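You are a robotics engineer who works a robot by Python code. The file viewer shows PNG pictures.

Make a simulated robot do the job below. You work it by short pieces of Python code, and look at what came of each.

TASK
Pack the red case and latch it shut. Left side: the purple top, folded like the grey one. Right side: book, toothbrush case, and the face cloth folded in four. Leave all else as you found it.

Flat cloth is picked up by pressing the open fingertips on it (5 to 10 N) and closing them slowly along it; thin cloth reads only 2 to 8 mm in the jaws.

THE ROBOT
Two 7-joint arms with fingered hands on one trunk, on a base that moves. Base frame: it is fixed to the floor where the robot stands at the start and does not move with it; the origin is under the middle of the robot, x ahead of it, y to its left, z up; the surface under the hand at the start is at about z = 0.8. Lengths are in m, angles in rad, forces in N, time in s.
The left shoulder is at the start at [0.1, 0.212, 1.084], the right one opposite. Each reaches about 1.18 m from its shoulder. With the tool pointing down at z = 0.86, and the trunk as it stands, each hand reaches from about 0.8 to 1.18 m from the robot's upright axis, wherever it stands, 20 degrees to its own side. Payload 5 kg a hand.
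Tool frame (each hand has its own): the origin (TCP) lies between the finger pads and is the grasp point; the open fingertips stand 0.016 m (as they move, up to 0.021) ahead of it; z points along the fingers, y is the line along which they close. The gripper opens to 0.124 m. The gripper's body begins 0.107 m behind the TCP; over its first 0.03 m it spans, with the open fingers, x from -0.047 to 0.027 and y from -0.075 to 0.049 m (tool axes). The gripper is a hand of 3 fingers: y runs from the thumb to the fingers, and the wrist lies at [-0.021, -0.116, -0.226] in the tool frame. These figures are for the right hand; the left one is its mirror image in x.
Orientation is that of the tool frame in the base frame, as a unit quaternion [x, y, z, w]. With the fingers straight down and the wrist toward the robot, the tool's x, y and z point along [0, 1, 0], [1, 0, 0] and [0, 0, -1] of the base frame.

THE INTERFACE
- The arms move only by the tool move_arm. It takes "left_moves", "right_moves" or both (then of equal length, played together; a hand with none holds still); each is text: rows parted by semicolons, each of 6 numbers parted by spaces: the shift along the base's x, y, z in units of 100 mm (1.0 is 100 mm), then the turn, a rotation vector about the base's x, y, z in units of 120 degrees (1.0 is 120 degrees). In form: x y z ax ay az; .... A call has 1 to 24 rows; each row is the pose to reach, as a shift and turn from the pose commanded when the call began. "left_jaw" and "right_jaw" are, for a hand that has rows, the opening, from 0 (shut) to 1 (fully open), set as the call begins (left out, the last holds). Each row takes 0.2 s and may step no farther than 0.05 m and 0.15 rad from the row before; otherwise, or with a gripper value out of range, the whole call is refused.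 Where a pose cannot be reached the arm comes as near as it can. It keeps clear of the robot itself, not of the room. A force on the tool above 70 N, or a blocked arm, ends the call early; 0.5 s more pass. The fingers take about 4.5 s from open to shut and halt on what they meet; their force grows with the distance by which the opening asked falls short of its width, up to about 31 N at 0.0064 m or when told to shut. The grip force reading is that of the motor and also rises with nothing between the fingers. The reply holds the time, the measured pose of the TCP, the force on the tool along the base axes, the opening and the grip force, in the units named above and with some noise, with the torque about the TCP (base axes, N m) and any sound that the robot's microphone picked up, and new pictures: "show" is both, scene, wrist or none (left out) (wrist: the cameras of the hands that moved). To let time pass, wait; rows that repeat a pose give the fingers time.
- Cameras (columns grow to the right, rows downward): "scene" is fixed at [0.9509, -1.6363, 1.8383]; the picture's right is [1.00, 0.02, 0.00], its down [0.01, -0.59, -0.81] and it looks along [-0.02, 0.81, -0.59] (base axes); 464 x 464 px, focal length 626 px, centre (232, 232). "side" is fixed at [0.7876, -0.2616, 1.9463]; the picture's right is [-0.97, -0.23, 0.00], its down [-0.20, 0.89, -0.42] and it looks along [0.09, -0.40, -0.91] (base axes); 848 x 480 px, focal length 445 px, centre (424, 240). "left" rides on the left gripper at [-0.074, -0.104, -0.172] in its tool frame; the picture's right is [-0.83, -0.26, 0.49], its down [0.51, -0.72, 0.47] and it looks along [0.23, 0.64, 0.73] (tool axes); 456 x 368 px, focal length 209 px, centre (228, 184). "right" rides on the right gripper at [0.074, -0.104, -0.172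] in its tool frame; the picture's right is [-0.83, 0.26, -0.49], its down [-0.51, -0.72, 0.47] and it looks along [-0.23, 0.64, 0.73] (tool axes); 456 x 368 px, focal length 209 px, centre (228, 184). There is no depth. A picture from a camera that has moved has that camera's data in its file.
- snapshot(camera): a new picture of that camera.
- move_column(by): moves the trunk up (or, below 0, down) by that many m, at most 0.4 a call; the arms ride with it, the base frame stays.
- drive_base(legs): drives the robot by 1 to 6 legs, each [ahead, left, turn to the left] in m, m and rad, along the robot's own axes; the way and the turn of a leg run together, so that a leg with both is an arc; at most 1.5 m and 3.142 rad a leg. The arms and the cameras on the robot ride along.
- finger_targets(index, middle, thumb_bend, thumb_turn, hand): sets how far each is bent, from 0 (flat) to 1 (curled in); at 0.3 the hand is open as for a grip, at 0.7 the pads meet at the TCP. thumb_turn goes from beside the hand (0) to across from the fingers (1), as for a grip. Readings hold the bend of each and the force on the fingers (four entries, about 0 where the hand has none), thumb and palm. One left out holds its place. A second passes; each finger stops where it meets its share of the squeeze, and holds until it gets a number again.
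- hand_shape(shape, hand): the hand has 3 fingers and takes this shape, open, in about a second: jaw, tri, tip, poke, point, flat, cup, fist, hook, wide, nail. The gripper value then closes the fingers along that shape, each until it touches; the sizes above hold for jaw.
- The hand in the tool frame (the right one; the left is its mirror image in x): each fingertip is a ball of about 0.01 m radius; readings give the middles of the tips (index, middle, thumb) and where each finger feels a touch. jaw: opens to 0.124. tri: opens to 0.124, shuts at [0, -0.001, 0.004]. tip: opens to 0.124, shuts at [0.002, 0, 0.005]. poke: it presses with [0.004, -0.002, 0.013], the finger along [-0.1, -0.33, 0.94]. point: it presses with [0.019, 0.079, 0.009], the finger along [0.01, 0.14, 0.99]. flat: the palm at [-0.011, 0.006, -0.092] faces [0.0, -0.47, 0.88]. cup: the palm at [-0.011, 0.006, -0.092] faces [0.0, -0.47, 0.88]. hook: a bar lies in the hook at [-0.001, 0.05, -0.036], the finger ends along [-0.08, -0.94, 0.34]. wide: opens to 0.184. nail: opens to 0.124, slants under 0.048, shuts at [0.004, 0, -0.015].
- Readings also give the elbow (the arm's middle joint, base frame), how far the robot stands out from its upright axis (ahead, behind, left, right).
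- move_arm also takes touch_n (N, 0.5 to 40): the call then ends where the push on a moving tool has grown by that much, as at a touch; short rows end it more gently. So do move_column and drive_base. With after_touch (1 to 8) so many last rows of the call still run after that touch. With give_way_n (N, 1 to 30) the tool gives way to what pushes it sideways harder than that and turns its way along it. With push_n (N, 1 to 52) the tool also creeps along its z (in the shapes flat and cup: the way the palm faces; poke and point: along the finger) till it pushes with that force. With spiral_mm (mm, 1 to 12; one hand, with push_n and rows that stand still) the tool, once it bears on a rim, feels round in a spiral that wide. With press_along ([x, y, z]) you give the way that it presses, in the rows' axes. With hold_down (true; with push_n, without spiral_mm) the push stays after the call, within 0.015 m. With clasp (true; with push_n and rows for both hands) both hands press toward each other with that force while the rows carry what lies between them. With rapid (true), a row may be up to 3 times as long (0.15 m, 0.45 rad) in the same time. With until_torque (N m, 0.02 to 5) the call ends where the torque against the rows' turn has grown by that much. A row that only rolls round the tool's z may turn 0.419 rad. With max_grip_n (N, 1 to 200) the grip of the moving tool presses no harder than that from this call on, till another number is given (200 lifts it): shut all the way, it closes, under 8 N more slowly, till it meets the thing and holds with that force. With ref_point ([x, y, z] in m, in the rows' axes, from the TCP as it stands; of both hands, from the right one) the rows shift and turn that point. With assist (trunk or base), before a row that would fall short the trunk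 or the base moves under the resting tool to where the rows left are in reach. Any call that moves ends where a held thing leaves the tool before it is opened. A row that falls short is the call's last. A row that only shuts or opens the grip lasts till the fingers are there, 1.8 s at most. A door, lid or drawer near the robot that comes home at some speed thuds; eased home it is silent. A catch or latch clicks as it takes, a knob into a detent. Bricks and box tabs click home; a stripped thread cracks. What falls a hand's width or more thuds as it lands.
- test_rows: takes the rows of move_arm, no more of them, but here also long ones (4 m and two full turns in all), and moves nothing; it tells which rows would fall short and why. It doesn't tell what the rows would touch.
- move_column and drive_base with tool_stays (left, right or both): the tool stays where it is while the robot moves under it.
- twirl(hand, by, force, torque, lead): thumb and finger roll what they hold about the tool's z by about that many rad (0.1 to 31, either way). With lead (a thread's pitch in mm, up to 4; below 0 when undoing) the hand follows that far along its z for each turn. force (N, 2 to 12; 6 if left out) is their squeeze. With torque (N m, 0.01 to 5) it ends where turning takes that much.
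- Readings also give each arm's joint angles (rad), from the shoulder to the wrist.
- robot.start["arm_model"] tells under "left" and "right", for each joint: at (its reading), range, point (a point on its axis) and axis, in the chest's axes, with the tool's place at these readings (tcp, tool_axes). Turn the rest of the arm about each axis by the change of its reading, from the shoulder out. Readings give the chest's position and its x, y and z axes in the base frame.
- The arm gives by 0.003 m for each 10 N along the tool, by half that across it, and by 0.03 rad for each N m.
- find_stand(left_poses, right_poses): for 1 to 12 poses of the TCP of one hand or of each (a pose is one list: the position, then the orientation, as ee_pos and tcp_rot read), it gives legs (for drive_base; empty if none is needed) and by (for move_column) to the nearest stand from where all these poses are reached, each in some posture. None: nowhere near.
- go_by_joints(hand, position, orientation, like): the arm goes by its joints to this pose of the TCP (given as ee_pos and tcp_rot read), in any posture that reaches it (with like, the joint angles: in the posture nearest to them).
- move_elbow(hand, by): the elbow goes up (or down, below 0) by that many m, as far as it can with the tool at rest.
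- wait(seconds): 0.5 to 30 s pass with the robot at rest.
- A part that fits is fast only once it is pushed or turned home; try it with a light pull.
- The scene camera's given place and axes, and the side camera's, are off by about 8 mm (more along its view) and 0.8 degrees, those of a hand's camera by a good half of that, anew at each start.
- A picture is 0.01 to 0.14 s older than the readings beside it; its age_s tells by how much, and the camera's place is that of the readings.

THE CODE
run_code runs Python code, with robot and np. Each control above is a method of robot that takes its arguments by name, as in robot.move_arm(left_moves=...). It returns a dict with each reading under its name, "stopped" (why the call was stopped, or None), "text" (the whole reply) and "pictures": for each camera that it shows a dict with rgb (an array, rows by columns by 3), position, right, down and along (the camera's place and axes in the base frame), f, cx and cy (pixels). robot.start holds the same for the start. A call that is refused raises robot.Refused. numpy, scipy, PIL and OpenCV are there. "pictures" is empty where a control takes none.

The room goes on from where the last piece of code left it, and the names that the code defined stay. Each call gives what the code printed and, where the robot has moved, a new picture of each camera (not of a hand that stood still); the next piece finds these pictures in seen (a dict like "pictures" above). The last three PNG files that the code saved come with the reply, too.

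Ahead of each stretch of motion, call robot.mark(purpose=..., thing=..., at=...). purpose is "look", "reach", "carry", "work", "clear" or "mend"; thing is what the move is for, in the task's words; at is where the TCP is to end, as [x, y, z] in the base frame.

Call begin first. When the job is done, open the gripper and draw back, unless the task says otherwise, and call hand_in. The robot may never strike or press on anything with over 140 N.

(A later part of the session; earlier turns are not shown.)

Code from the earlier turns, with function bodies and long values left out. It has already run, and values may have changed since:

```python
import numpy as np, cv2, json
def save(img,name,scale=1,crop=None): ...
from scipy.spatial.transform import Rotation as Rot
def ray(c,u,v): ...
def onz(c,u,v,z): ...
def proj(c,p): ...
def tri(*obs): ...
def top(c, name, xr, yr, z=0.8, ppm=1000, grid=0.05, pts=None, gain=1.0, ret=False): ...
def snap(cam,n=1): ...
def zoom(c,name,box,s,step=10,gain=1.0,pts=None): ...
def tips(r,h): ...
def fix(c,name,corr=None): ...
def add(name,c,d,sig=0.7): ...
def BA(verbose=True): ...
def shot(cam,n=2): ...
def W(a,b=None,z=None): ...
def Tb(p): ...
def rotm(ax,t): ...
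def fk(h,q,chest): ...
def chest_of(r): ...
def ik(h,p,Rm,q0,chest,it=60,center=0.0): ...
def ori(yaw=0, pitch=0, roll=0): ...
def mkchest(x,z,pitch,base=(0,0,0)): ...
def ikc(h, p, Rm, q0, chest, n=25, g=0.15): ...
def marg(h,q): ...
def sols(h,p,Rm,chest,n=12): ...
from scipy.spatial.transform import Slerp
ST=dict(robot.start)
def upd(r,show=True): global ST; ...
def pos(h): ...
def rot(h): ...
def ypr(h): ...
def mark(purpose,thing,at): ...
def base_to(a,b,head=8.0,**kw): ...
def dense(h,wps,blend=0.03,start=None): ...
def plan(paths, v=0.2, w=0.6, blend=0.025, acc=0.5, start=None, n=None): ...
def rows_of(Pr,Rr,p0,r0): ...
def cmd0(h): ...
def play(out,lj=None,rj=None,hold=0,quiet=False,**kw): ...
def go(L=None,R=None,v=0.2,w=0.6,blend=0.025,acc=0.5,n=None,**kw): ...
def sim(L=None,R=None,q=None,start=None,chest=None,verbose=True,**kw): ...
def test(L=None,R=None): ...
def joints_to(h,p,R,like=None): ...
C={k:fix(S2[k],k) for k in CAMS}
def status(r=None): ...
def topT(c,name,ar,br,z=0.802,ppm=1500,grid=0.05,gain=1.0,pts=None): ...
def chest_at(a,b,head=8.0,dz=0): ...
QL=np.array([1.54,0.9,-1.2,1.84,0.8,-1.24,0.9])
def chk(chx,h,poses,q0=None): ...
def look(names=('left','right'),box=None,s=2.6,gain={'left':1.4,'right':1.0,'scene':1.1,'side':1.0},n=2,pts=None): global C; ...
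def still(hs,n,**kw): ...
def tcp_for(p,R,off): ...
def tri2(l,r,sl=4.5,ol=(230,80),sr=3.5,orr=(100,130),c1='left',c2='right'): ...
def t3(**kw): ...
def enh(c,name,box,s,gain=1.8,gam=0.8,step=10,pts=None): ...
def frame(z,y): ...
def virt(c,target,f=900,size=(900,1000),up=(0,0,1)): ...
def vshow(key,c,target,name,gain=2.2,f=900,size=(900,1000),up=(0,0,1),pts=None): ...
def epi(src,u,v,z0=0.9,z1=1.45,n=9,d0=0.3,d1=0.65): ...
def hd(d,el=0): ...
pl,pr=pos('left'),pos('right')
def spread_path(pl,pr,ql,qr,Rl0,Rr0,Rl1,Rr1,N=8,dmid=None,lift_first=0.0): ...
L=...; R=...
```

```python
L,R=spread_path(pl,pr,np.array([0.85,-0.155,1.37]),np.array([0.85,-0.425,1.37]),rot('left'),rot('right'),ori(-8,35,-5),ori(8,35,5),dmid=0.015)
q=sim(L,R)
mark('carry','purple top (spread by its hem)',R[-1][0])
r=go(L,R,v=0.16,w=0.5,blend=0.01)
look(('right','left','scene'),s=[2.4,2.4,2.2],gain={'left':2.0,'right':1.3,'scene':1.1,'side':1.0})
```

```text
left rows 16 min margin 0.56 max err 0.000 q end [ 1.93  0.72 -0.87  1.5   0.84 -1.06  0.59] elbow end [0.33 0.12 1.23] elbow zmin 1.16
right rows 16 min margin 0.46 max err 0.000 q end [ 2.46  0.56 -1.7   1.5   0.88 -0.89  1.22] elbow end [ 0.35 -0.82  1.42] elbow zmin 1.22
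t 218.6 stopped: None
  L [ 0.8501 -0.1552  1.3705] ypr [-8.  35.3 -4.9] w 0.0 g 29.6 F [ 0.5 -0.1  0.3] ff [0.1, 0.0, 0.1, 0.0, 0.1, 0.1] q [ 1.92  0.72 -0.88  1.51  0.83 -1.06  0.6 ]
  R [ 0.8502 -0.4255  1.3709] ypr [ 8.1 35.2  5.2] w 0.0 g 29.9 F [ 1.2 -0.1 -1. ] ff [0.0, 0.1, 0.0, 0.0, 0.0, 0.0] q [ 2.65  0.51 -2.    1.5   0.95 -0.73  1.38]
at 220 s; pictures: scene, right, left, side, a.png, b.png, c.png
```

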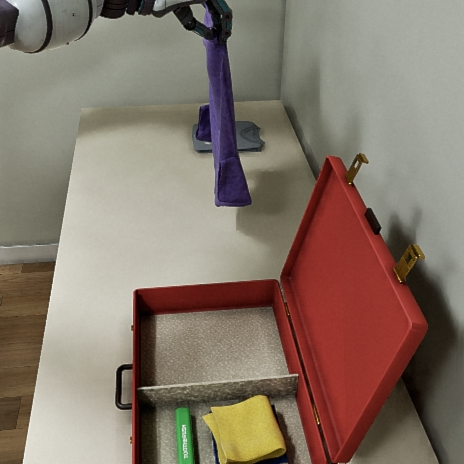

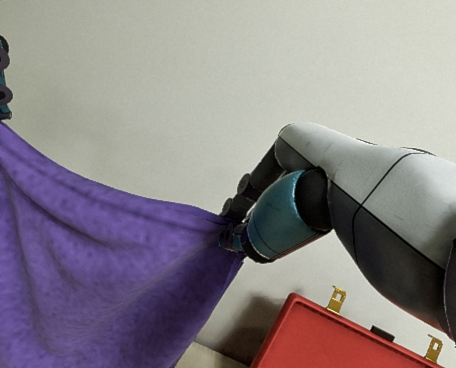

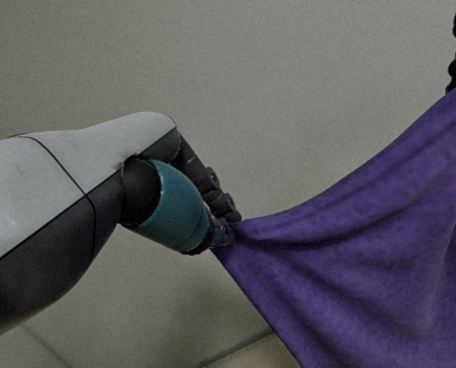

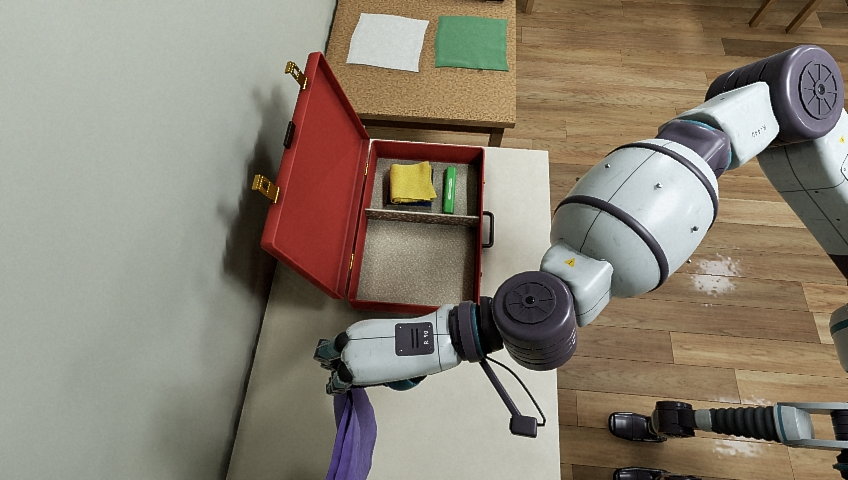

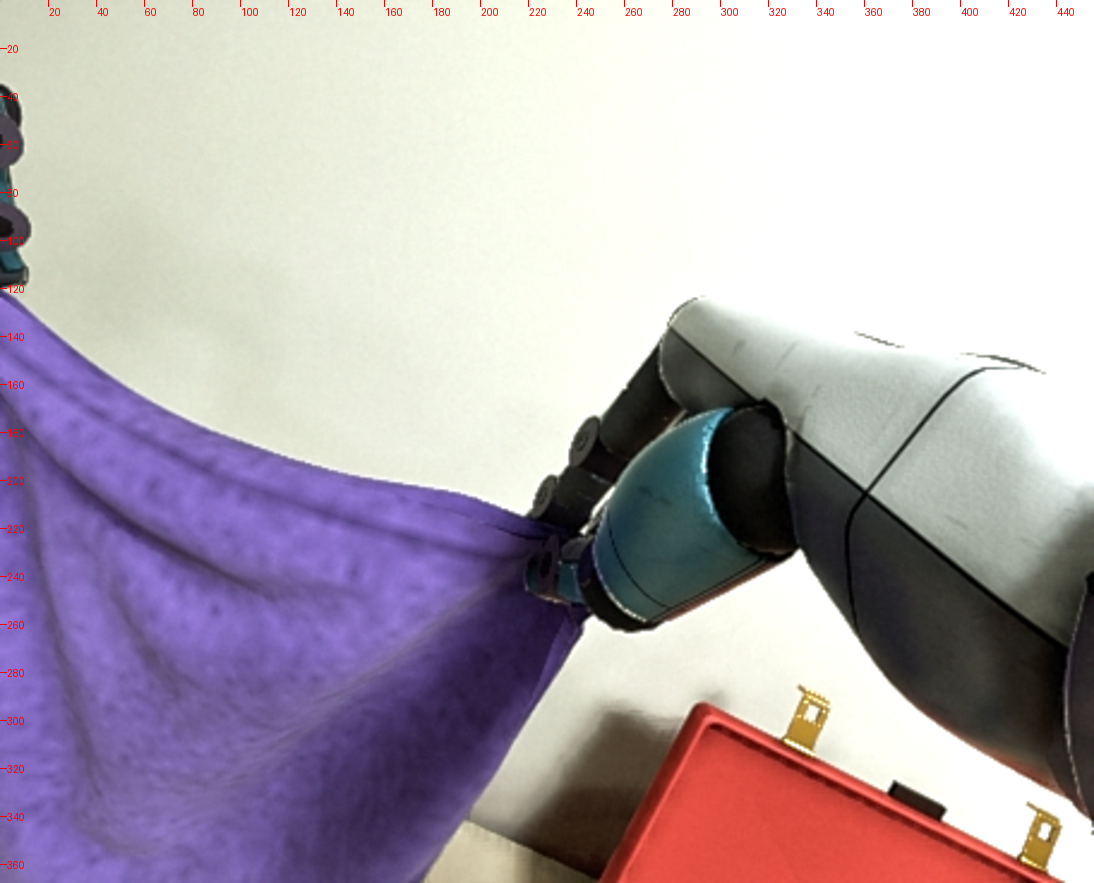

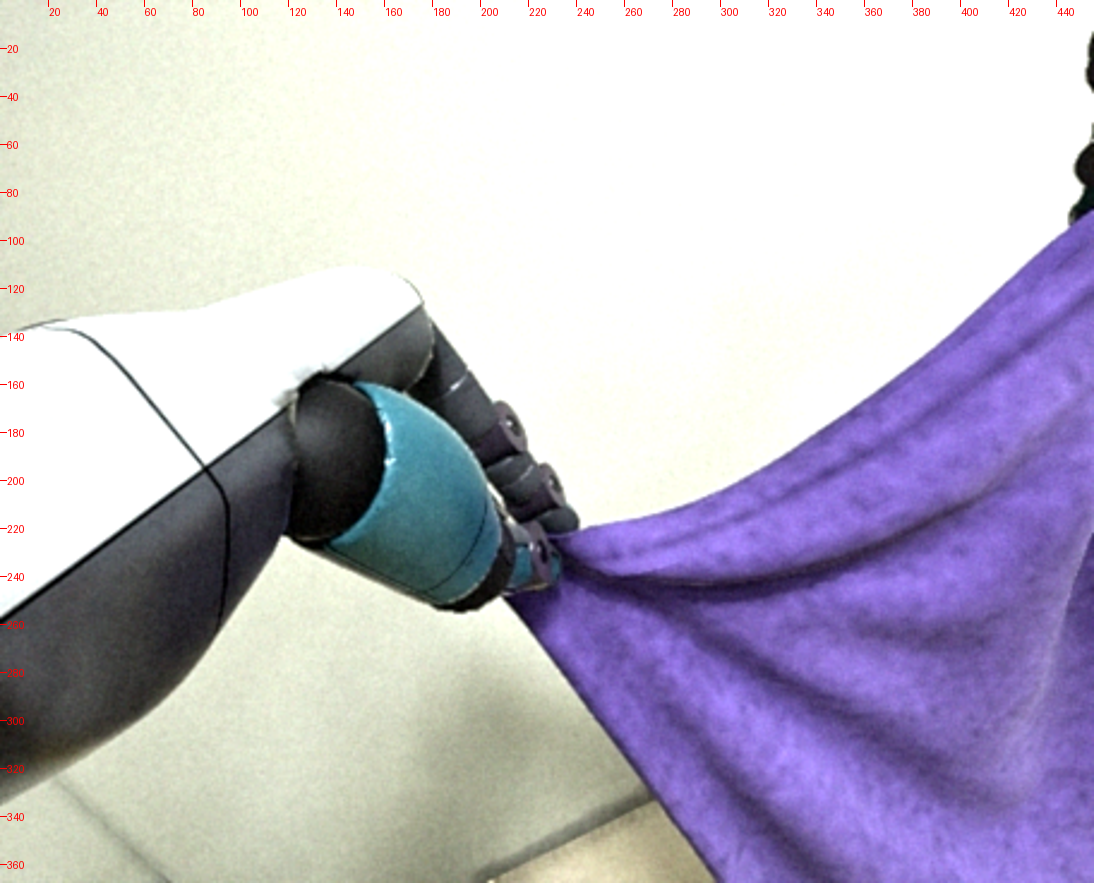

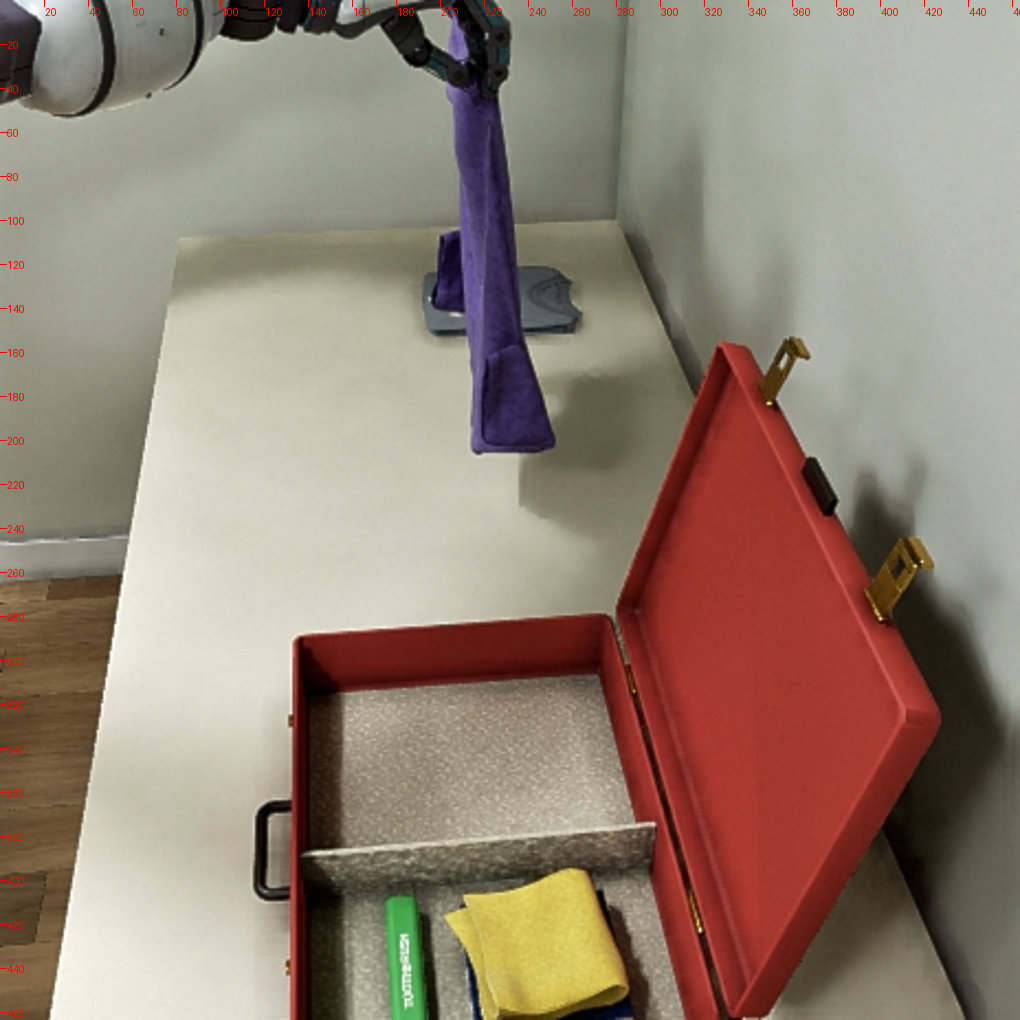

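```python
def onplane(c,u,v,a):
    d=Tb(c['along']+c['right']*(u-c['cx'])/c['f']+c['down']*(v-c['cy'])/c['f']);p=Tb(c['position'])
    return (p+d*(a-p[0])/d[0]).round(3)
def onb(c,u,v,b):
    d=Tb(c['along']+c['right']*(u-c['cx'])/c['f']+c['down']*(v-c['cy'])/c['f']);p=Tb(c['position'])
    return (p+d*(b-p[1])/d[1]).round(3)
P=[onplane(C['right'],u,v,0.85) for u,v in[(0,122),(40,153),(80,177),(120,192),(160,200),(190,205),(220,214)]]
print(np.array(P))
P=[onplane(C['left'],u,v,0.85) for u,v in[(240,220),(280,210),(320,191),(360,164),(400,135),(440,100),(455,88)]]
print(np.array(P))
for b in(-0.45,-0.5,-0.54): print(b,onb(C['scene'],215,205,b),onb(C['scene'],251,203,b),onb(C['scene'],230,158,b))
for b in(-0.13,-0.08,-0.04): print(b,onb(C['scene'],198,139,b),onb(C['scene'],201,106,b))
zoom(C['scene'],'a.png',(150,60,300,240),6,step=10,gain=1.6)
```

```text
[[ 0.85  -0.178  1.359]
 [ 0.85  -0.222  1.349]
 [ 0.85  -0.265  1.345]
 [ 0.85  -0.307  1.35 ]
 [ 0.85  -0.347  1.363]
 [ 0.85  -0.376  1.373]
 [ 0.85  -0.407  1.379]]
[[ 0.85  -0.171  1.364]
 [ 0.85  -0.21   1.353]
 [ 0.85  -0.253  1.351]
 [ 0.85  -0.298  1.356]
 [ 0.85  -0.341  1.364]
 [ 0.85  -0.383  1.375]
 [ 0.85  -0.398  1.379]]
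-0.45 [ 0.838 -0.45   0.955] [ 0.929 -0.45   0.955] [ 0.874 -0.45   1.087]
-0.5 [ 0.833 -0.5    0.989] [ 0.92  -0.5    0.988] [ 0.868 -0.5    1.116]
-0.54 [ 0.829 -0.54   1.016] [ 0.914 -0.54   1.015] [ 0.863 -0.54   1.138]
-0.13 [ 0.82  -0.13   0.972] [ 0.831 -0.13   1.075]
-0.08 [ 0.823 -0.08   0.946] [ 0.834 -0.08   1.051]
-0.04 [ 0.826 -0.04   0.924] [ 0.837 -0.04   1.033]
at 220 s; pictures: a.png
```

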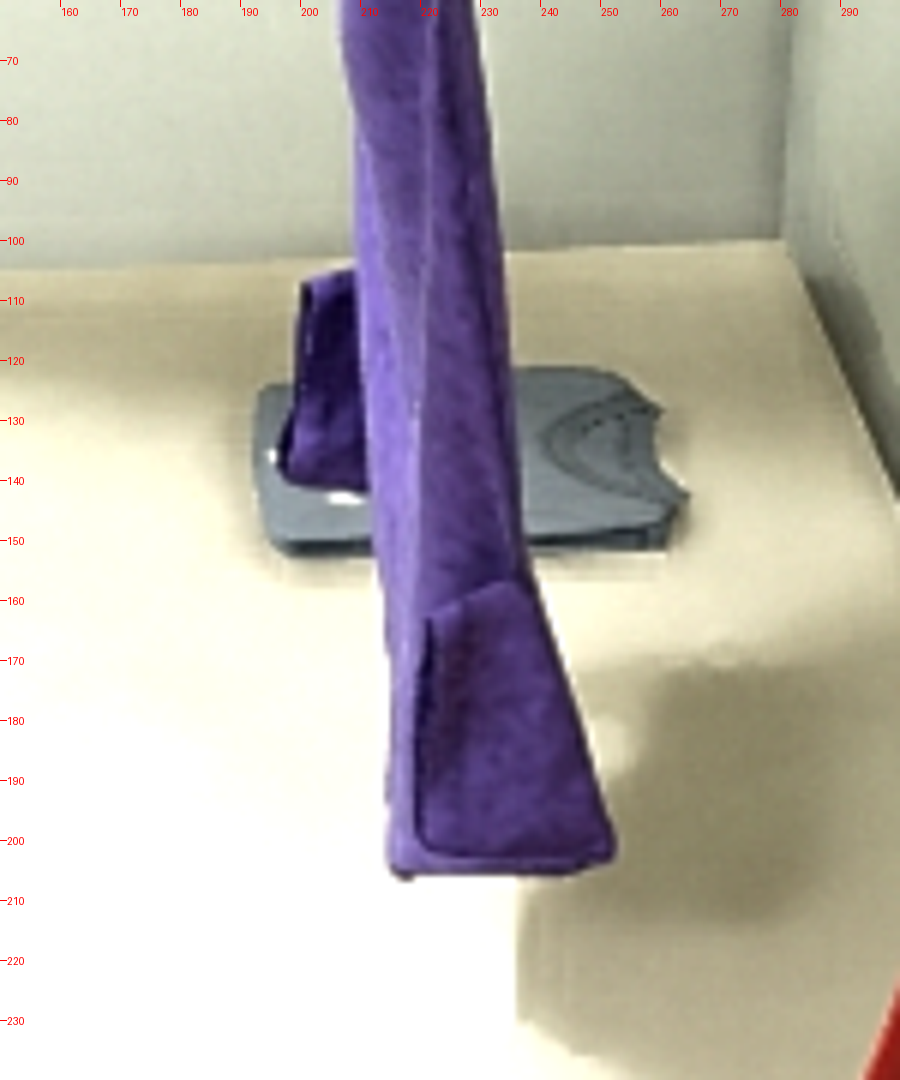

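```python
ch=chest_of(ST)
for nm,bl,sg in(('leftfold',-0.19,1),('rightfold',-0.39,-1)):
  for h,yaw in(('left',-90),('right',90)):
    for a in(0.56,0.93):
        lean=45*sg*(1 if h=='left' else -1)
        poses=[((a,bl,0.828),ori(yaw,1.5,0)),((a,bl-sg*0.07,0.98),ori(yaw,lean*0.4,0)),((a,bl+sg*0.01,0.835),ori(yaw,lean,0))]
        print(nm,h,a,end=' ');print(chk(ch,h,poses))
```

```text
leftfold left 0.56 m0.82 el(0.21 0.18 1.07) | m0.74 el(0.23 0.16 1.05) | m0.55 el(0.14 0.09 0.90)
leftfold left 0.93 m0.35! el(0.41 -0.08 1.13) | m0.35! el(0.42 -0.09 1.18) | m0.35! el(0.38 -0.04 1.08)
leftfold right 0.56 m0.69 el(0.38 -0.70 1.03) | m0.69 el(0.43 -0.71 1.20) | m0.28 el(0.42 -0.51 1.16)
leftfold right 0.93 m0.05! el(0.40 -0.45 1.15) | m0.05! el(0.41 -0.45 1.24) | m0.05! el(0.39 -0.40 1.17)
rightfold left 0.56 m0.81 el(0.30 0.08 1.04) | m0.66 el(0.35 0.09 1.20) | m0.54 el(0.42 -0.08 1.18)
rightfold left 0.93 m0.35! el(0.42 -0.18 1.13) | m0.35! el(0.44 -0.18 1.23) | m0.29! el(0.42 -0.26 1.17)
rightfold right 0.56 m0.81 el(0.31 -0.86 1.03) | m0.74 el(0.32 -0.84 1.04) | m0.78 el(0.17 -0.79 0.86)
rightfold right 0.93 m0.35! el(0.42 -0.60 1.13) | m0.35! el(0.43 -0.60 1.17) | m0.35! el(0.40 -0.65 1.06)
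at 220 s; pictures: none, as the robot has not moved
```

```python
print({k:v for k,v in ST.items() if 'stand' in k or 'robot' in k or 'chest' in k})
for ba,bb in((0.0,-0.33),(0.05,-0.33),(0.05,-0.29)):
  ch=chest_at(ba,bb,8);print('base',ba,bb)
  for nm,bl,sg in(('leftfold',-0.19,1),('rightfold',-0.39,-1)):
    for h,yaw in(('left',-90),('right',90)):
      for a in(0.53,0.88):
        lean=45*sg*(1 if h=='left' else -1)
        poses=[((a,bl,0.828),ori(yaw,1.5,0)),((a,bl-sg*0.07,0.98),ori(yaw,lean*0.4,0)),((a,bl+sg*0.01,0.835),ori(yaw,lean,0))]
        print(' ',nm,h,a,chk(ch,h,poses))
```

```text
{'robot x, y, heading': [-0.0544, -0.4073, 0.147], 'stands out': [1.0, 0.26, 0.6, 0.51], 'chest position': [-0.0041, -0.398, 1.2593], 'chest axes': [[0.8871, 0.132, -0.4424], [-0.1472, 0.9891, 0.0001], [0.4376, 0.065, 0.8968]]}
base 0.0 -0.33
  leftfold left 0.53 m0.42 el(0.27 0.28 1.07) | m0.34 el(0.29 0.26 1.05) | m0.67 el(0.12 0.16 0.86)
  leftfold left 0.88 m0.68 el(0.48 0.06 1.07) | m0.64 el(0.49 0.06 1.09) | m0.35 el(0.48 -0.00 1.03)
  leftfold right 0.53 m0.54 el(0.43 -0.74 1.01) | m0.46 el(0.50 -0.74 1.21) | m0.46 el(0.54 -0.53 1.18)
  leftfold right 0.88 m0.46 el(0.52 -0.53 1.09) | m0.53 el(0.55 -0.57 1.21) | m0.17! el(0.52 -0.39 1.16)
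  rightfold left 0.53 m0.47 el(0.40 0.15 1.02) | m0.38 el(0.46 0.15 1.20) | m0.53 el(0.54 -0.05 1.19)
  rightfold left 0.88 m0.59 el(0.51 -0.06 1.08) | m0.58 el(0.54 -0.03 1.21) | m0.07 el(0.50 -0.30 1.16)
  rightfold right 0.53 m0.42 el(0.32 -0.89 1.04) | m0.34 el(0.34 -0.87 1.05) | m0.62 el(0.14 -0.80 0.86)
  rightfold right 0.88 m0.72 el(0.49 -0.68 1.07) | m0.70 el(0.50 -0.68 1.09) | m0.47 el(0.47 -0.63 1.00)
base 0.05 -0.33
  leftfold left 0.53 m0.30 el(0.30 0.29 1.07) | m0.22 el(0.31 0.28 1.05) | m0.56 el(0.12 0.17 0.86)
  leftfold left 0.88 m0.73 el(0.50 0.11 1.06) | m0.69 el(0.51 0.10 1.07) | m0.46 el(0.46 0.05 0.96)
  leftfold right 0.53 m0.43 el(0.47 -0.74 1.00) | m0.34 el(0.55 -0.74 1.22) | m0.46 el(0.59 -0.53 1.18)
  leftfold right 0.88 m0.58 el(0.56 -0.59 1.06) | m0.62 el(0.59 -0.62 1.20) | m0.12 el(0.56 -0.37 1.15)
  rightfold left 0.53 m0.36 el(0.43 0.16 1.01) | m0.26 el(0.51 0.16 1.21) | m0.54 el(0.59 -0.05 1.19)
  rightfold left 0.88 m0.70 el(0.54 -0.01 1.06) | m0.62 el(0.58 0.02 1.21) | m0.35 el(0.58 -0.18 1.15)
  rightfold right 0.53 m0.30 el(0.35 -0.91 1.05) | m0.22 el(0.38 -0.89 1.05) | m0.51 el(0.15 -0.81 0.86)
  rightfold right 0.88 m0.77 el(0.52 -0.73 1.06) | m0.75 el(0.53 -0.72 1.07) | m0.56 el(0.46 -0.68 0.94)
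base 0.05 -0.29
  leftfold left 0.53 m0.30 el(0.32 0.31 1.06) | m0.21 el(0.35 0.30 1.06) | m0.53 el(0.14 0.21 0.86)
  leftfold left 0.88 m0.75 el(0.51 0.13 1.06) | m0.72 el(0.52 0.12 1.07) | m0.51 el(0.46 0.08 0.95)
  leftfold right 0.53 m0.39 el(0.45 -0.74 1.01) | m0.30 el(0.53 -0.74 1.21) | m0.53 el(0.59 -0.53 1.19)
  leftfold right 0.88 m0.65 el(0.55 -0.58 1.06) | m0.61 el(0.58 -0.61 1.20) | m0.26 el(0.58 -0.39 1.15)
  rightfold left 0.53 m0.39 el(0.46 0.16 1.00) | m0.30 el(0.53 0.16 1.21) | m0.52 el(0.59 -0.05 1.19)
  rightfold left 0.88 m0.64 el(0.55 0.00 1.06) | m0.61 el(0.58 0.03 1.20) | m0.24 el(0.57 -0.19 1.15)
  rightfold right 0.53 m0.30 el(0.32 -0.89 1.06) | m0.21 el(0.34 -0.88 1.05) | m0.54 el(0.13 -0.78 0.86)
  rightfold right 0.88 m0.75 el(0.51 -0.71 1.06) | m0.72 el(0.52 -0.70 1.07) | m0.51 el(0.46 -0.65 0.95)
at 220 s; pictures: none, as the robot has not moved
```

```python
hw=0.1415;bc=-0.29
def two(a,z,p,yaw=8,roll=5,hw=hw,bc=bc): return (np.array([a,bc+hw,z]),ori(-yaw,p,-roll)),(np.array([a,bc-hw,z]),ori(yaw,p,roll))
wp=[two(1.02,1.30,50),two(0.98,1.22,48),two(0.75,1.02,40),two(0.56,0.865,32),two(0.51,0.836,30)]
L=[w[0] for w in wp];R=[w[1] for w in wp]
sim(L,R);test(L,R)
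```

```text
left rows 25 min margin 0.25 max err 0.000 q end [ 0.32  0.85 -0.28  2.27  0.05 -0.75  0.86] elbow end [-0.06  0.17  0.92] elbow zmin 0.91
right rows 25 min margin 0.25 max err 0.000 q end [ 0.65  0.59 -0.78  2.27 -0.29 -1.11  1.01] elbow end [ 0.07 -0.85  0.85] elbow zmin 0.85
every row is in reach
left fingertips at the last pose, as now bent (base frame): [[0.53, -0.086, 0.834], [0.531, -0.059, 0.832], [0.52, -0.072, 0.828]]
right fingertips at the last pose, as now bent (base frame): [[0.568, -0.345, 0.835], [0.57, -0.373, 0.832], [0.557, -0.358, 0.827]]
at 222 s; pictures: scene, side
```

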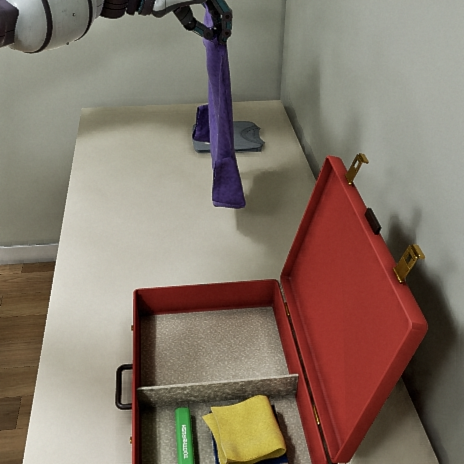

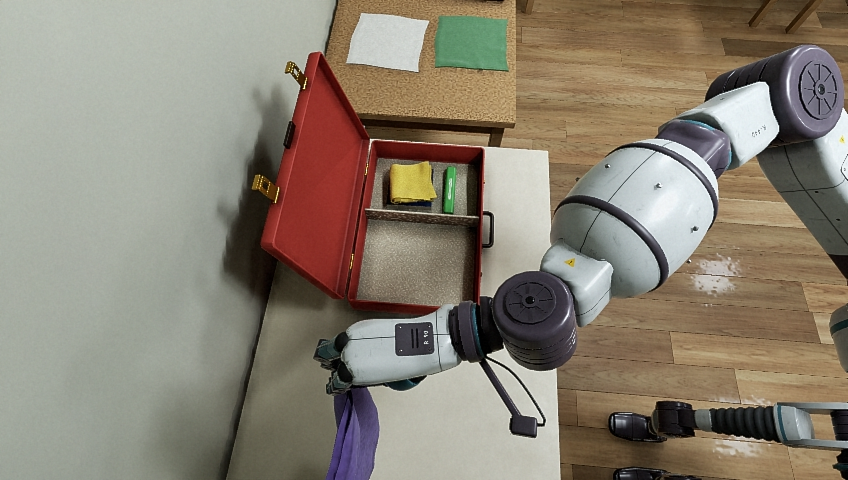

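```python
mark('work','purple top (lay it out flat, print up)',R[-1][0])
r=go(L,R,v=0.2,w=0.6,blend=0.03)
look(('right','left','scene'),s=[2.4,2.4,2.2],gain={'left':1.8,'right':1.1,'scene':1.1,'side':1.0})
topT(C['scene'],'c.png',(0.42,1.1),(-0.65,0.05),z=0.805,ppm=1400,gain=1.3)
```

```text
t 228.2 stopped: None
  L [ 0.5105 -0.1488  0.8366] ypr [-7.9 30.1 -5.2] w 0.0 g 30.6 F [0.3 0.1 0.5] ff [0.0, 0.0, 0.0, 0.1, 0.0, 0.0] q [ 0.55  1.1  -0.62  2.27 -0.16 -0.76  1.31]
  R [ 0.5106 -0.4319  0.8358] ypr [ 8.3 30.   5.3] w 0.0 g 29.9 F [ 0.6 -0.5 -0.5] ff [0.1, 0.0, 0.0, 0.0, 0.1, 0.1] q [ 1.82  0.74 -2.1   2.27 -0.23 -1.38  2.  ]
at 229 s; pictures: scene, right, left, side, a.png, b.png, c.png
```

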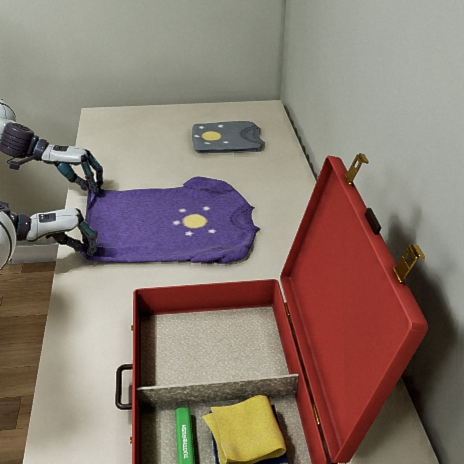

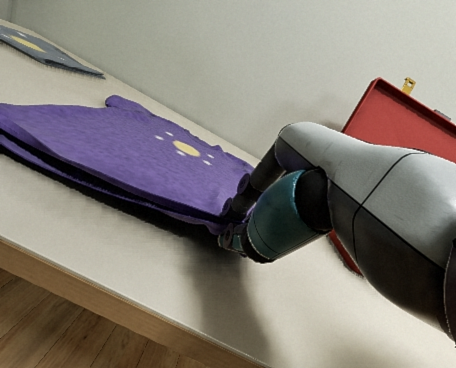

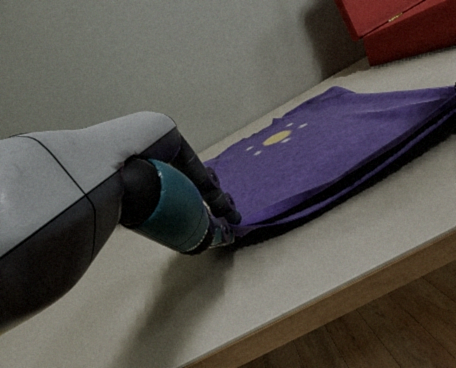

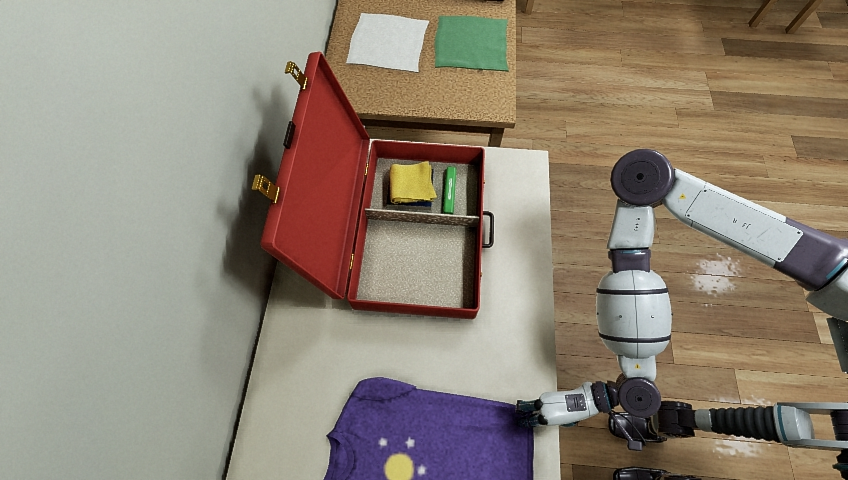

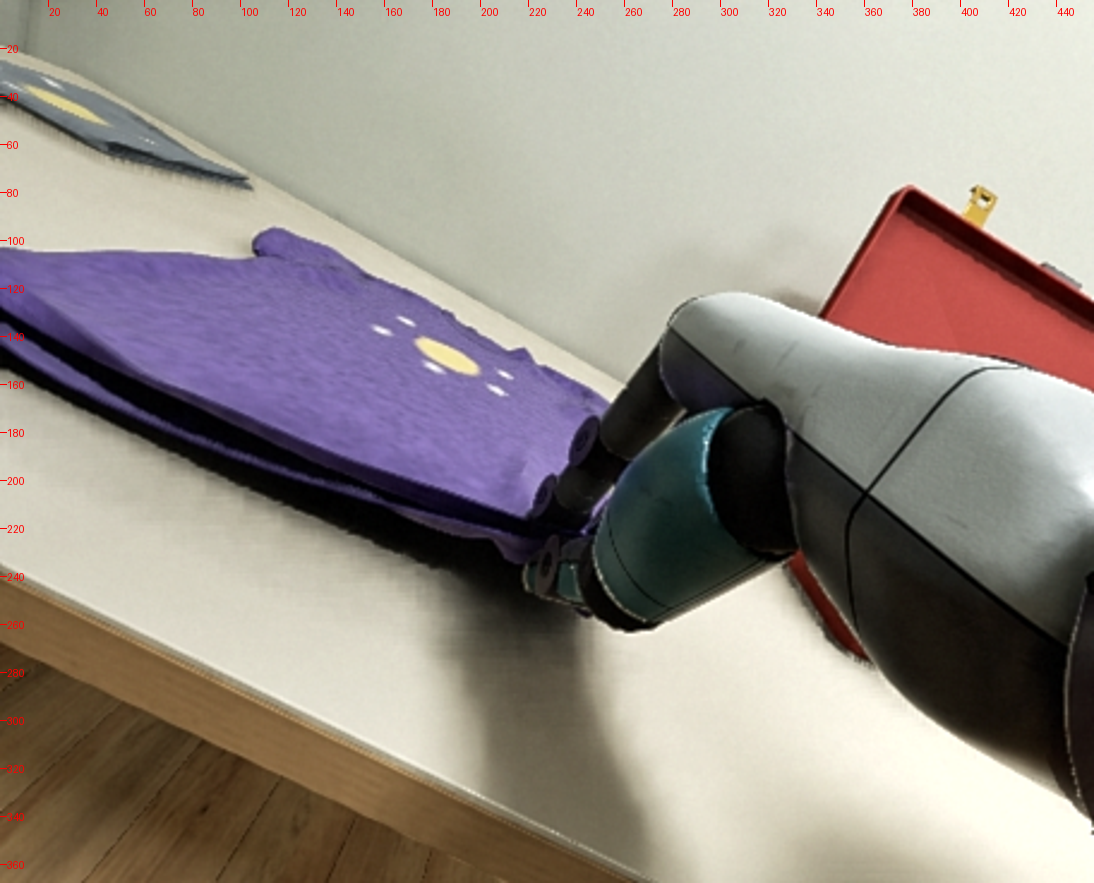

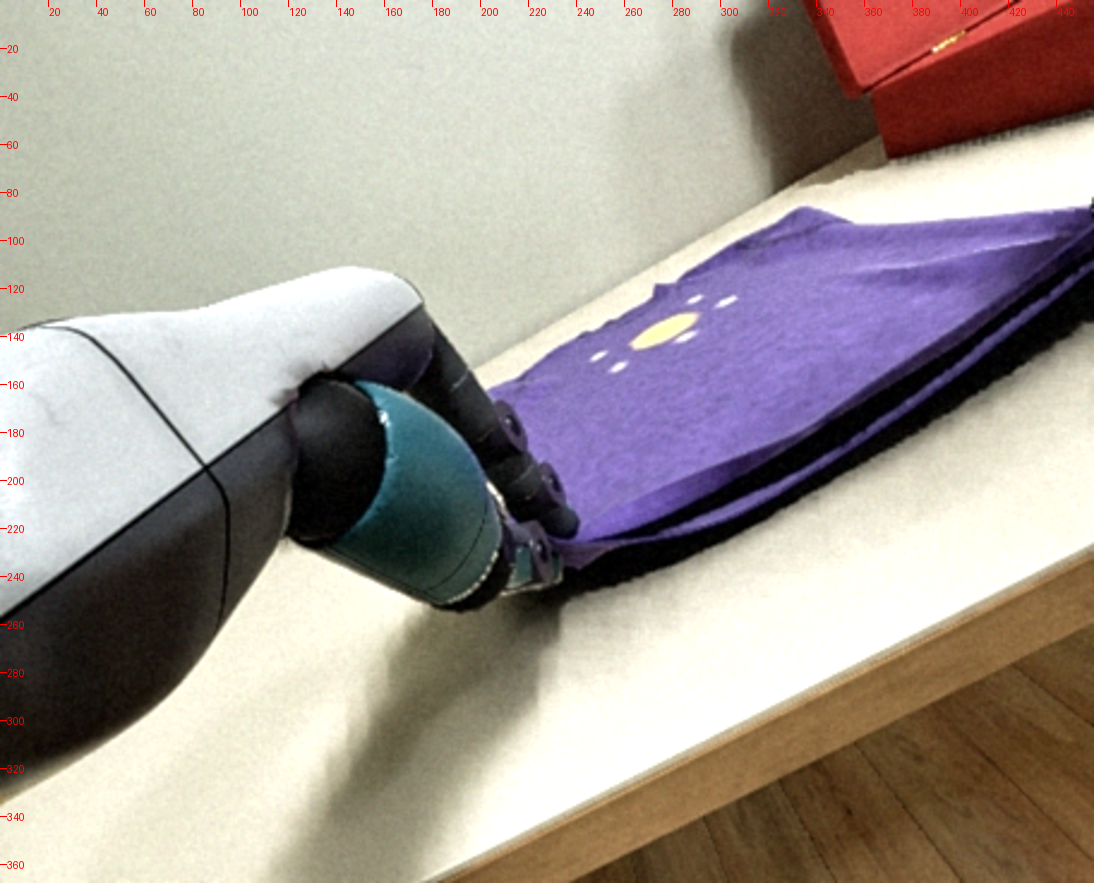

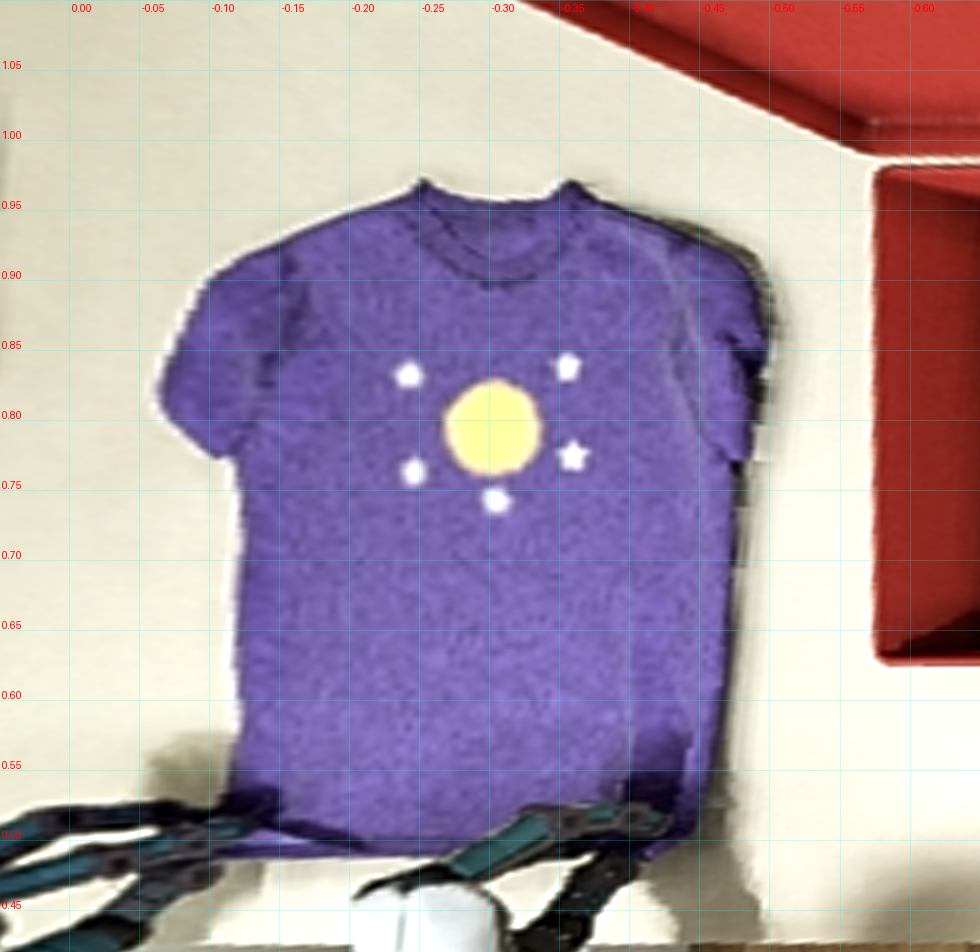

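```python
C['scene']=shot('scene',6);C['side']=shot('side',4)
topT(C['scene'],'a.png',(0.75,1.12),(0.02,0.39),z=0.812,ppm=2600,gain=1.4)
topT(C['side'],'b.png',(0.45,1.02),(-0.58,-0.22),z=0.808,ppm=1900,gain=1.3)
zoom(C['scene'],'c.png',(160,160,280,280),8,step=10,gain=1.5)
```

```text
at 229 s; pictures: a.png, b.png, c.png
```

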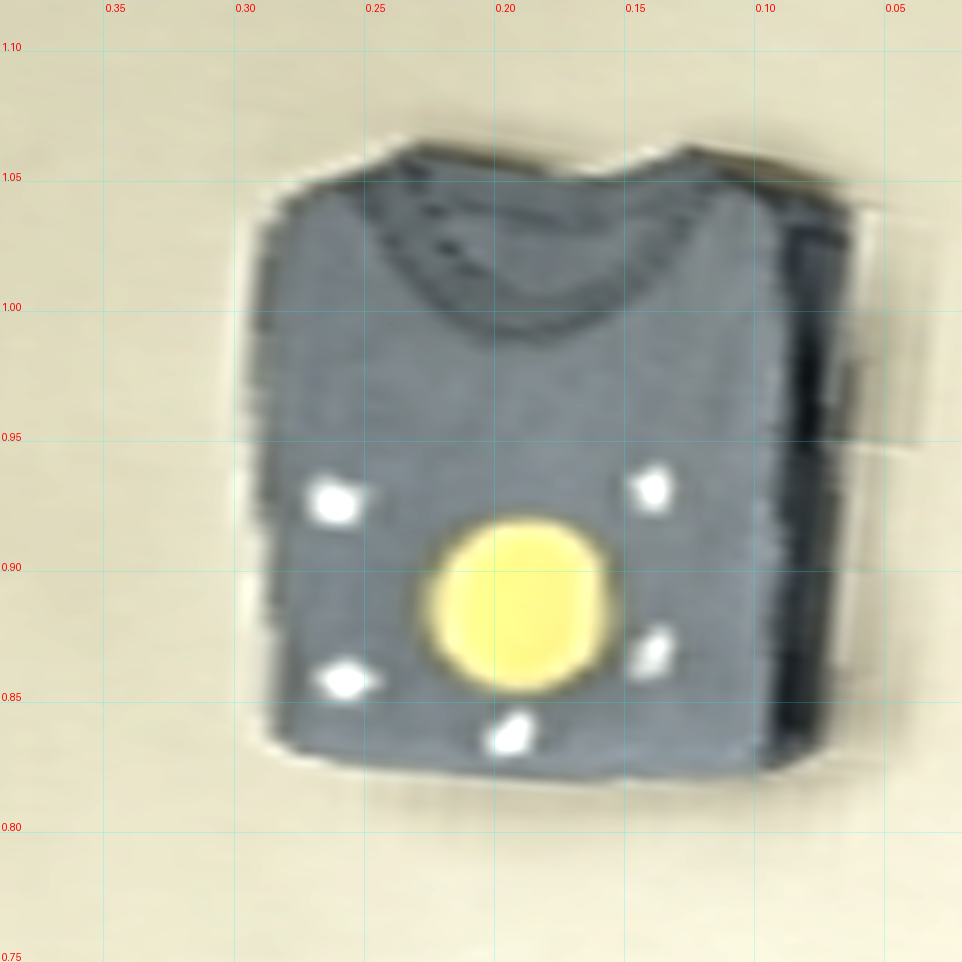

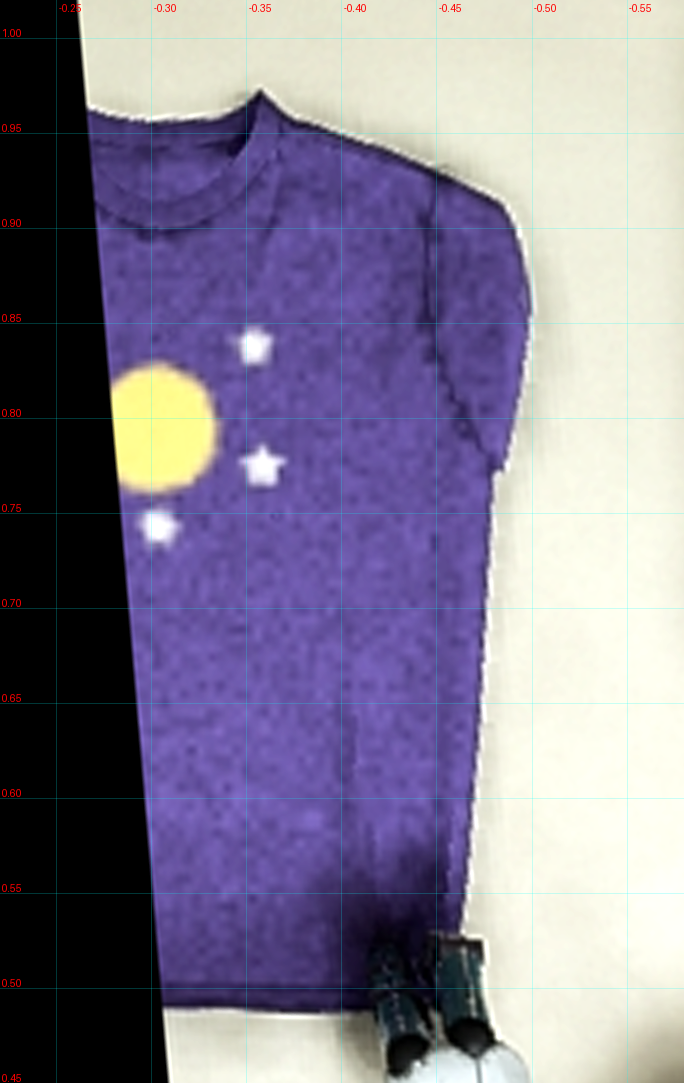

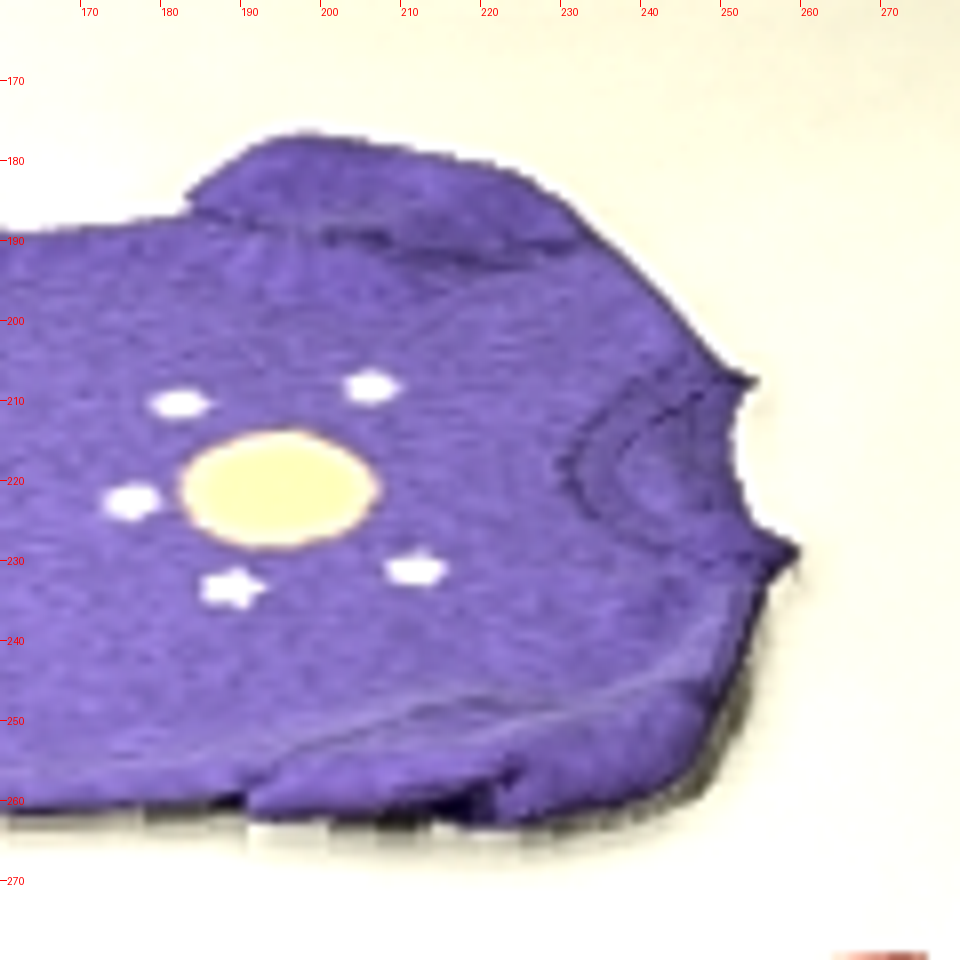

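```python
def foldposes(h,a,b0,s,lean=38):
    yaw=-90 if h=='left' else 90;k=s*(1 if h=='left' else -1)
    return [((a,b0,0.828),ori(yaw,1.5,0)),((a,b0-s*0.075,0.965),ori(yaw,k*lean*0.8,0)),((a,b0+s*0.01,0.835),ori(yaw,k*lean,0))]
def minm(chx,h,poses,q0):
    q=q0.copy();m=9
    for p,R in poses:
        q,e=ikc(h,W(p),R.as_matrix(),q,chx,n=6);m=min(m,marg(h,q) if e<2e-3 else -e)
    return m
res=[]
for hdg in(8,-7,-20):
  for ba in(0.02,0.06,0.10):
    for bb in(-0.36,-0.26,-0.16):
        ch=chest_at(ba,bb,hdg)
        ms=[minm(ch,h,foldposes(h,a,b0,s),QL) for b0,s in((-0.205,1),(-0.39,-1)) for h,a in(('left',0.92),('right',0.525))]
        res.append((min(ms),hdg,ba,bb,np.round(ms,2)))
for x in sorted(res,key=lambda x:-x[0])[:12]: print(x)
```

```text
(np.float64(0.4265193698073517), -7, 0.02, -0.26, array([0.57, 0.43, 0.52, 0.46]))
(np.float64(0.41366006775230024), -20, 0.06, -0.16, array([0.72, 0.41, 0.55, 0.53]))
(np.float64(0.39310580476464607), -20, 0.02, -0.16, array([0.67, 0.39, 0.53, 0.61]))
(np.float64(0.35488569850109597), -7, 0.06, -0.26, array([0.62, 0.41, 0.53, 0.35]))
(np.float64(0.35182420568776696), -20, 0.1, -0.16, array([0.76, 0.35, 0.56, 0.43]))
(np.float64(0.3286265076199424), -7, 0.06, -0.16, array([0.71, 0.33, 0.33, 0.41]))
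(np.float64(0.25860065754095096), -7, 0.1, -0.26, array([0.65, 0.32, 0.55, 0.26]))
(np.float64(0.23252886703745748), -7, 0.06, -0.36, array([0.5 , 0.23, 0.54, 0.36]))
(np.float64(0.2318634803343555), -7, 0.1, -0.36, array([0.54, 0.23, 0.54, 0.26]))
(np.float64(0.23094139391798718), -7, 0.1, -0.16, array([0.75, 0.23, 0.46, 0.31]))
(np.float64(0.22683119292659146), -7, 0.02, -0.36, array([0.45, 0.23, 0.52, 0.46]))
(np.float64(0.22642808183351232), -20, 0.1, -0.26, array([0.65, 0.23, 0.55, 0.38]))
at 229 s; pictures: none, as the robot has not moved
```

```python
def preposed(p,R,a,b,head):
    # pose now that becomes (p,R) once the base stands at table (a,b), heading head
    x,y,th=ST['robot x, y, heading'];Rb=Rot.from_euler('z',th-np.radians(head))
    return Tb(Rb.apply(W(p)-W(a,b,0))+np.array([x,y,0])),Rb*R
SB=(0.02,-0.26,-7)
pL=preposed((0.92,-0.207,0.95),ori(-90,1.5,0),*SB);pR=preposed((0.525,-0.195,0.95),ori(90,1.5,0),*SB)
print(pL[0],pR[0])
l0,r0=two(0.508,0.831,30);l1,r1=two(0.478,0.865,28,hw=0.148);
L=[l1,(np.array([0.52,-0.12,0.94]),ori(-25,15,0)),pL]
R=[r1,(np.array([0.44,-0.40,0.94]),ori(45,10,0)),pR]
sim(L,R);test(L,R)
```

```text
[ 0.7431 -0.1052  0.95  ] [ 0.3591 -0.1987  0.95  ]
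left rows 19 min margin 0.15 max err 0.000 q end [ 1.64  0.75 -1.02  1.19  1.76 -1.33 -1.01] elbow end [0.3  0.13 1.12] elbow zmin 1.01
right rows 19 min margin 0.10 max err 0.000 q end [ 1.71  0.39 -1.41  2.04  1.47 -1.08 -0.25] elbow end [ 0.4  -0.75  1.11] elbow zmin 1.11
every row is in reach
left fingertips at the last pose, as now bent (base frame): [[0.743, -0.007, 0.945], [0.769, 0.004, 0.945], [0.752, 0.009, 0.946]]
right fingertips at the last pose, as now bent (base frame): [[0.372, -0.147, 0.946], [0.399, -0.141, 0.947], [0.388, -0.158, 0.946]]
at 229 s; pictures: scene, side
```

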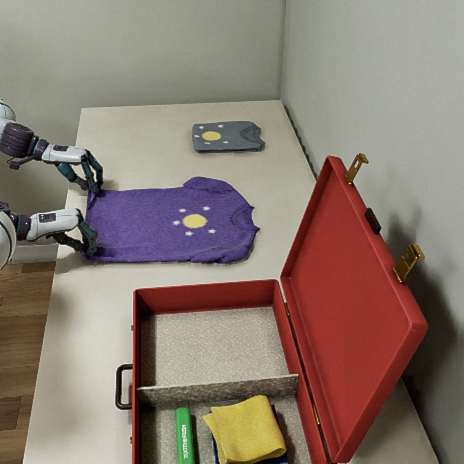

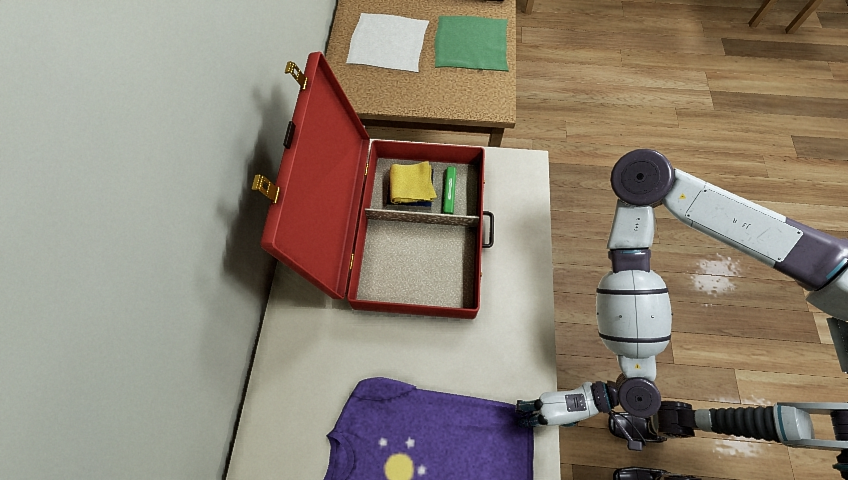

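```python
mark('clear','purple top',pR[0])
r=go([l0],[r0],n=2,hold=4,lj=0.36,rj=0.36)
l1,r1=two(0.485,0.87,20,hw=0.148)
L=[l1,(np.array([0.53,-0.12,0.94]),ori(-25,10,0)),pL]
R=[r1,(np.array([0.46,-0.40,0.94]),ori(45,5,0)),pR]
r=go(L,R,v=0.22,w=0.65)
C['scene']=shot('scene',4)
topT(C['scene'],'c.png',(0.42,1.1),(-0.65,0.05),z=0.805,ppm=1400,gain=1.3)
```

```text
t 230.2 stopped: None
  > left_mean force: [1.71, 0.42, 4.7]
  > left_touch: [-, -, [-0.0051, -0.0363, 0.0161]]
  > right_mean force: [1.08, -0.24, 0.65]
  > right_touch: [-, -, [0.0046, -0.0368, 0.0156]]
  L [ 0.5086 -0.1484  0.8335] ypr [-7.8 30.  -5.3] w 0.0467 g 0.0 F [ 2.4 -0.   6.3] ff [0.0, 0.0, 0.1, 0.0, 5.8, 0.1] q [ 0.54  1.1  -0.62  2.27 -0.17 -0.76  1.31]
  R [ 0.5081 -0.4317  0.8318] ypr [ 8.3 29.9  5.3] w 0.0443 g 0.0 F [ 1.2 -0.2  0.7] ff [0.0, 0.0, 0.0, 0.1, 1.3, 0.1] q [ 1.81  0.73 -2.1   2.26 -0.24 -1.38  2.  ]
t 234.4 stopped: None
  L [ 0.7428 -0.1061  0.9504] ypr [-74.7   1.6   0. ] w 0.0467 g 0.1 F [ 0.3 -0.1 -0.3] ff [0.1, 0.0, 0.0, 0.0, 0.1, 0.1] q [ 1.57  0.71 -0.87  1.18  1.66 -1.4  -1.  ]
  R [ 0.3591 -0.1996  0.9507] ypr [105.4   1.4   0.4] w 0.0429 g 0.1 F [0.2 0.1 0. ] ff [0.0, 0.0, 0.0, 0.0, 0.0, 0.1] q [ 2.72 -0.04 -2.47  2.03  0.73  0.26  1.07]
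at 234 s; pictures: scene, right, left, side, c.png
```

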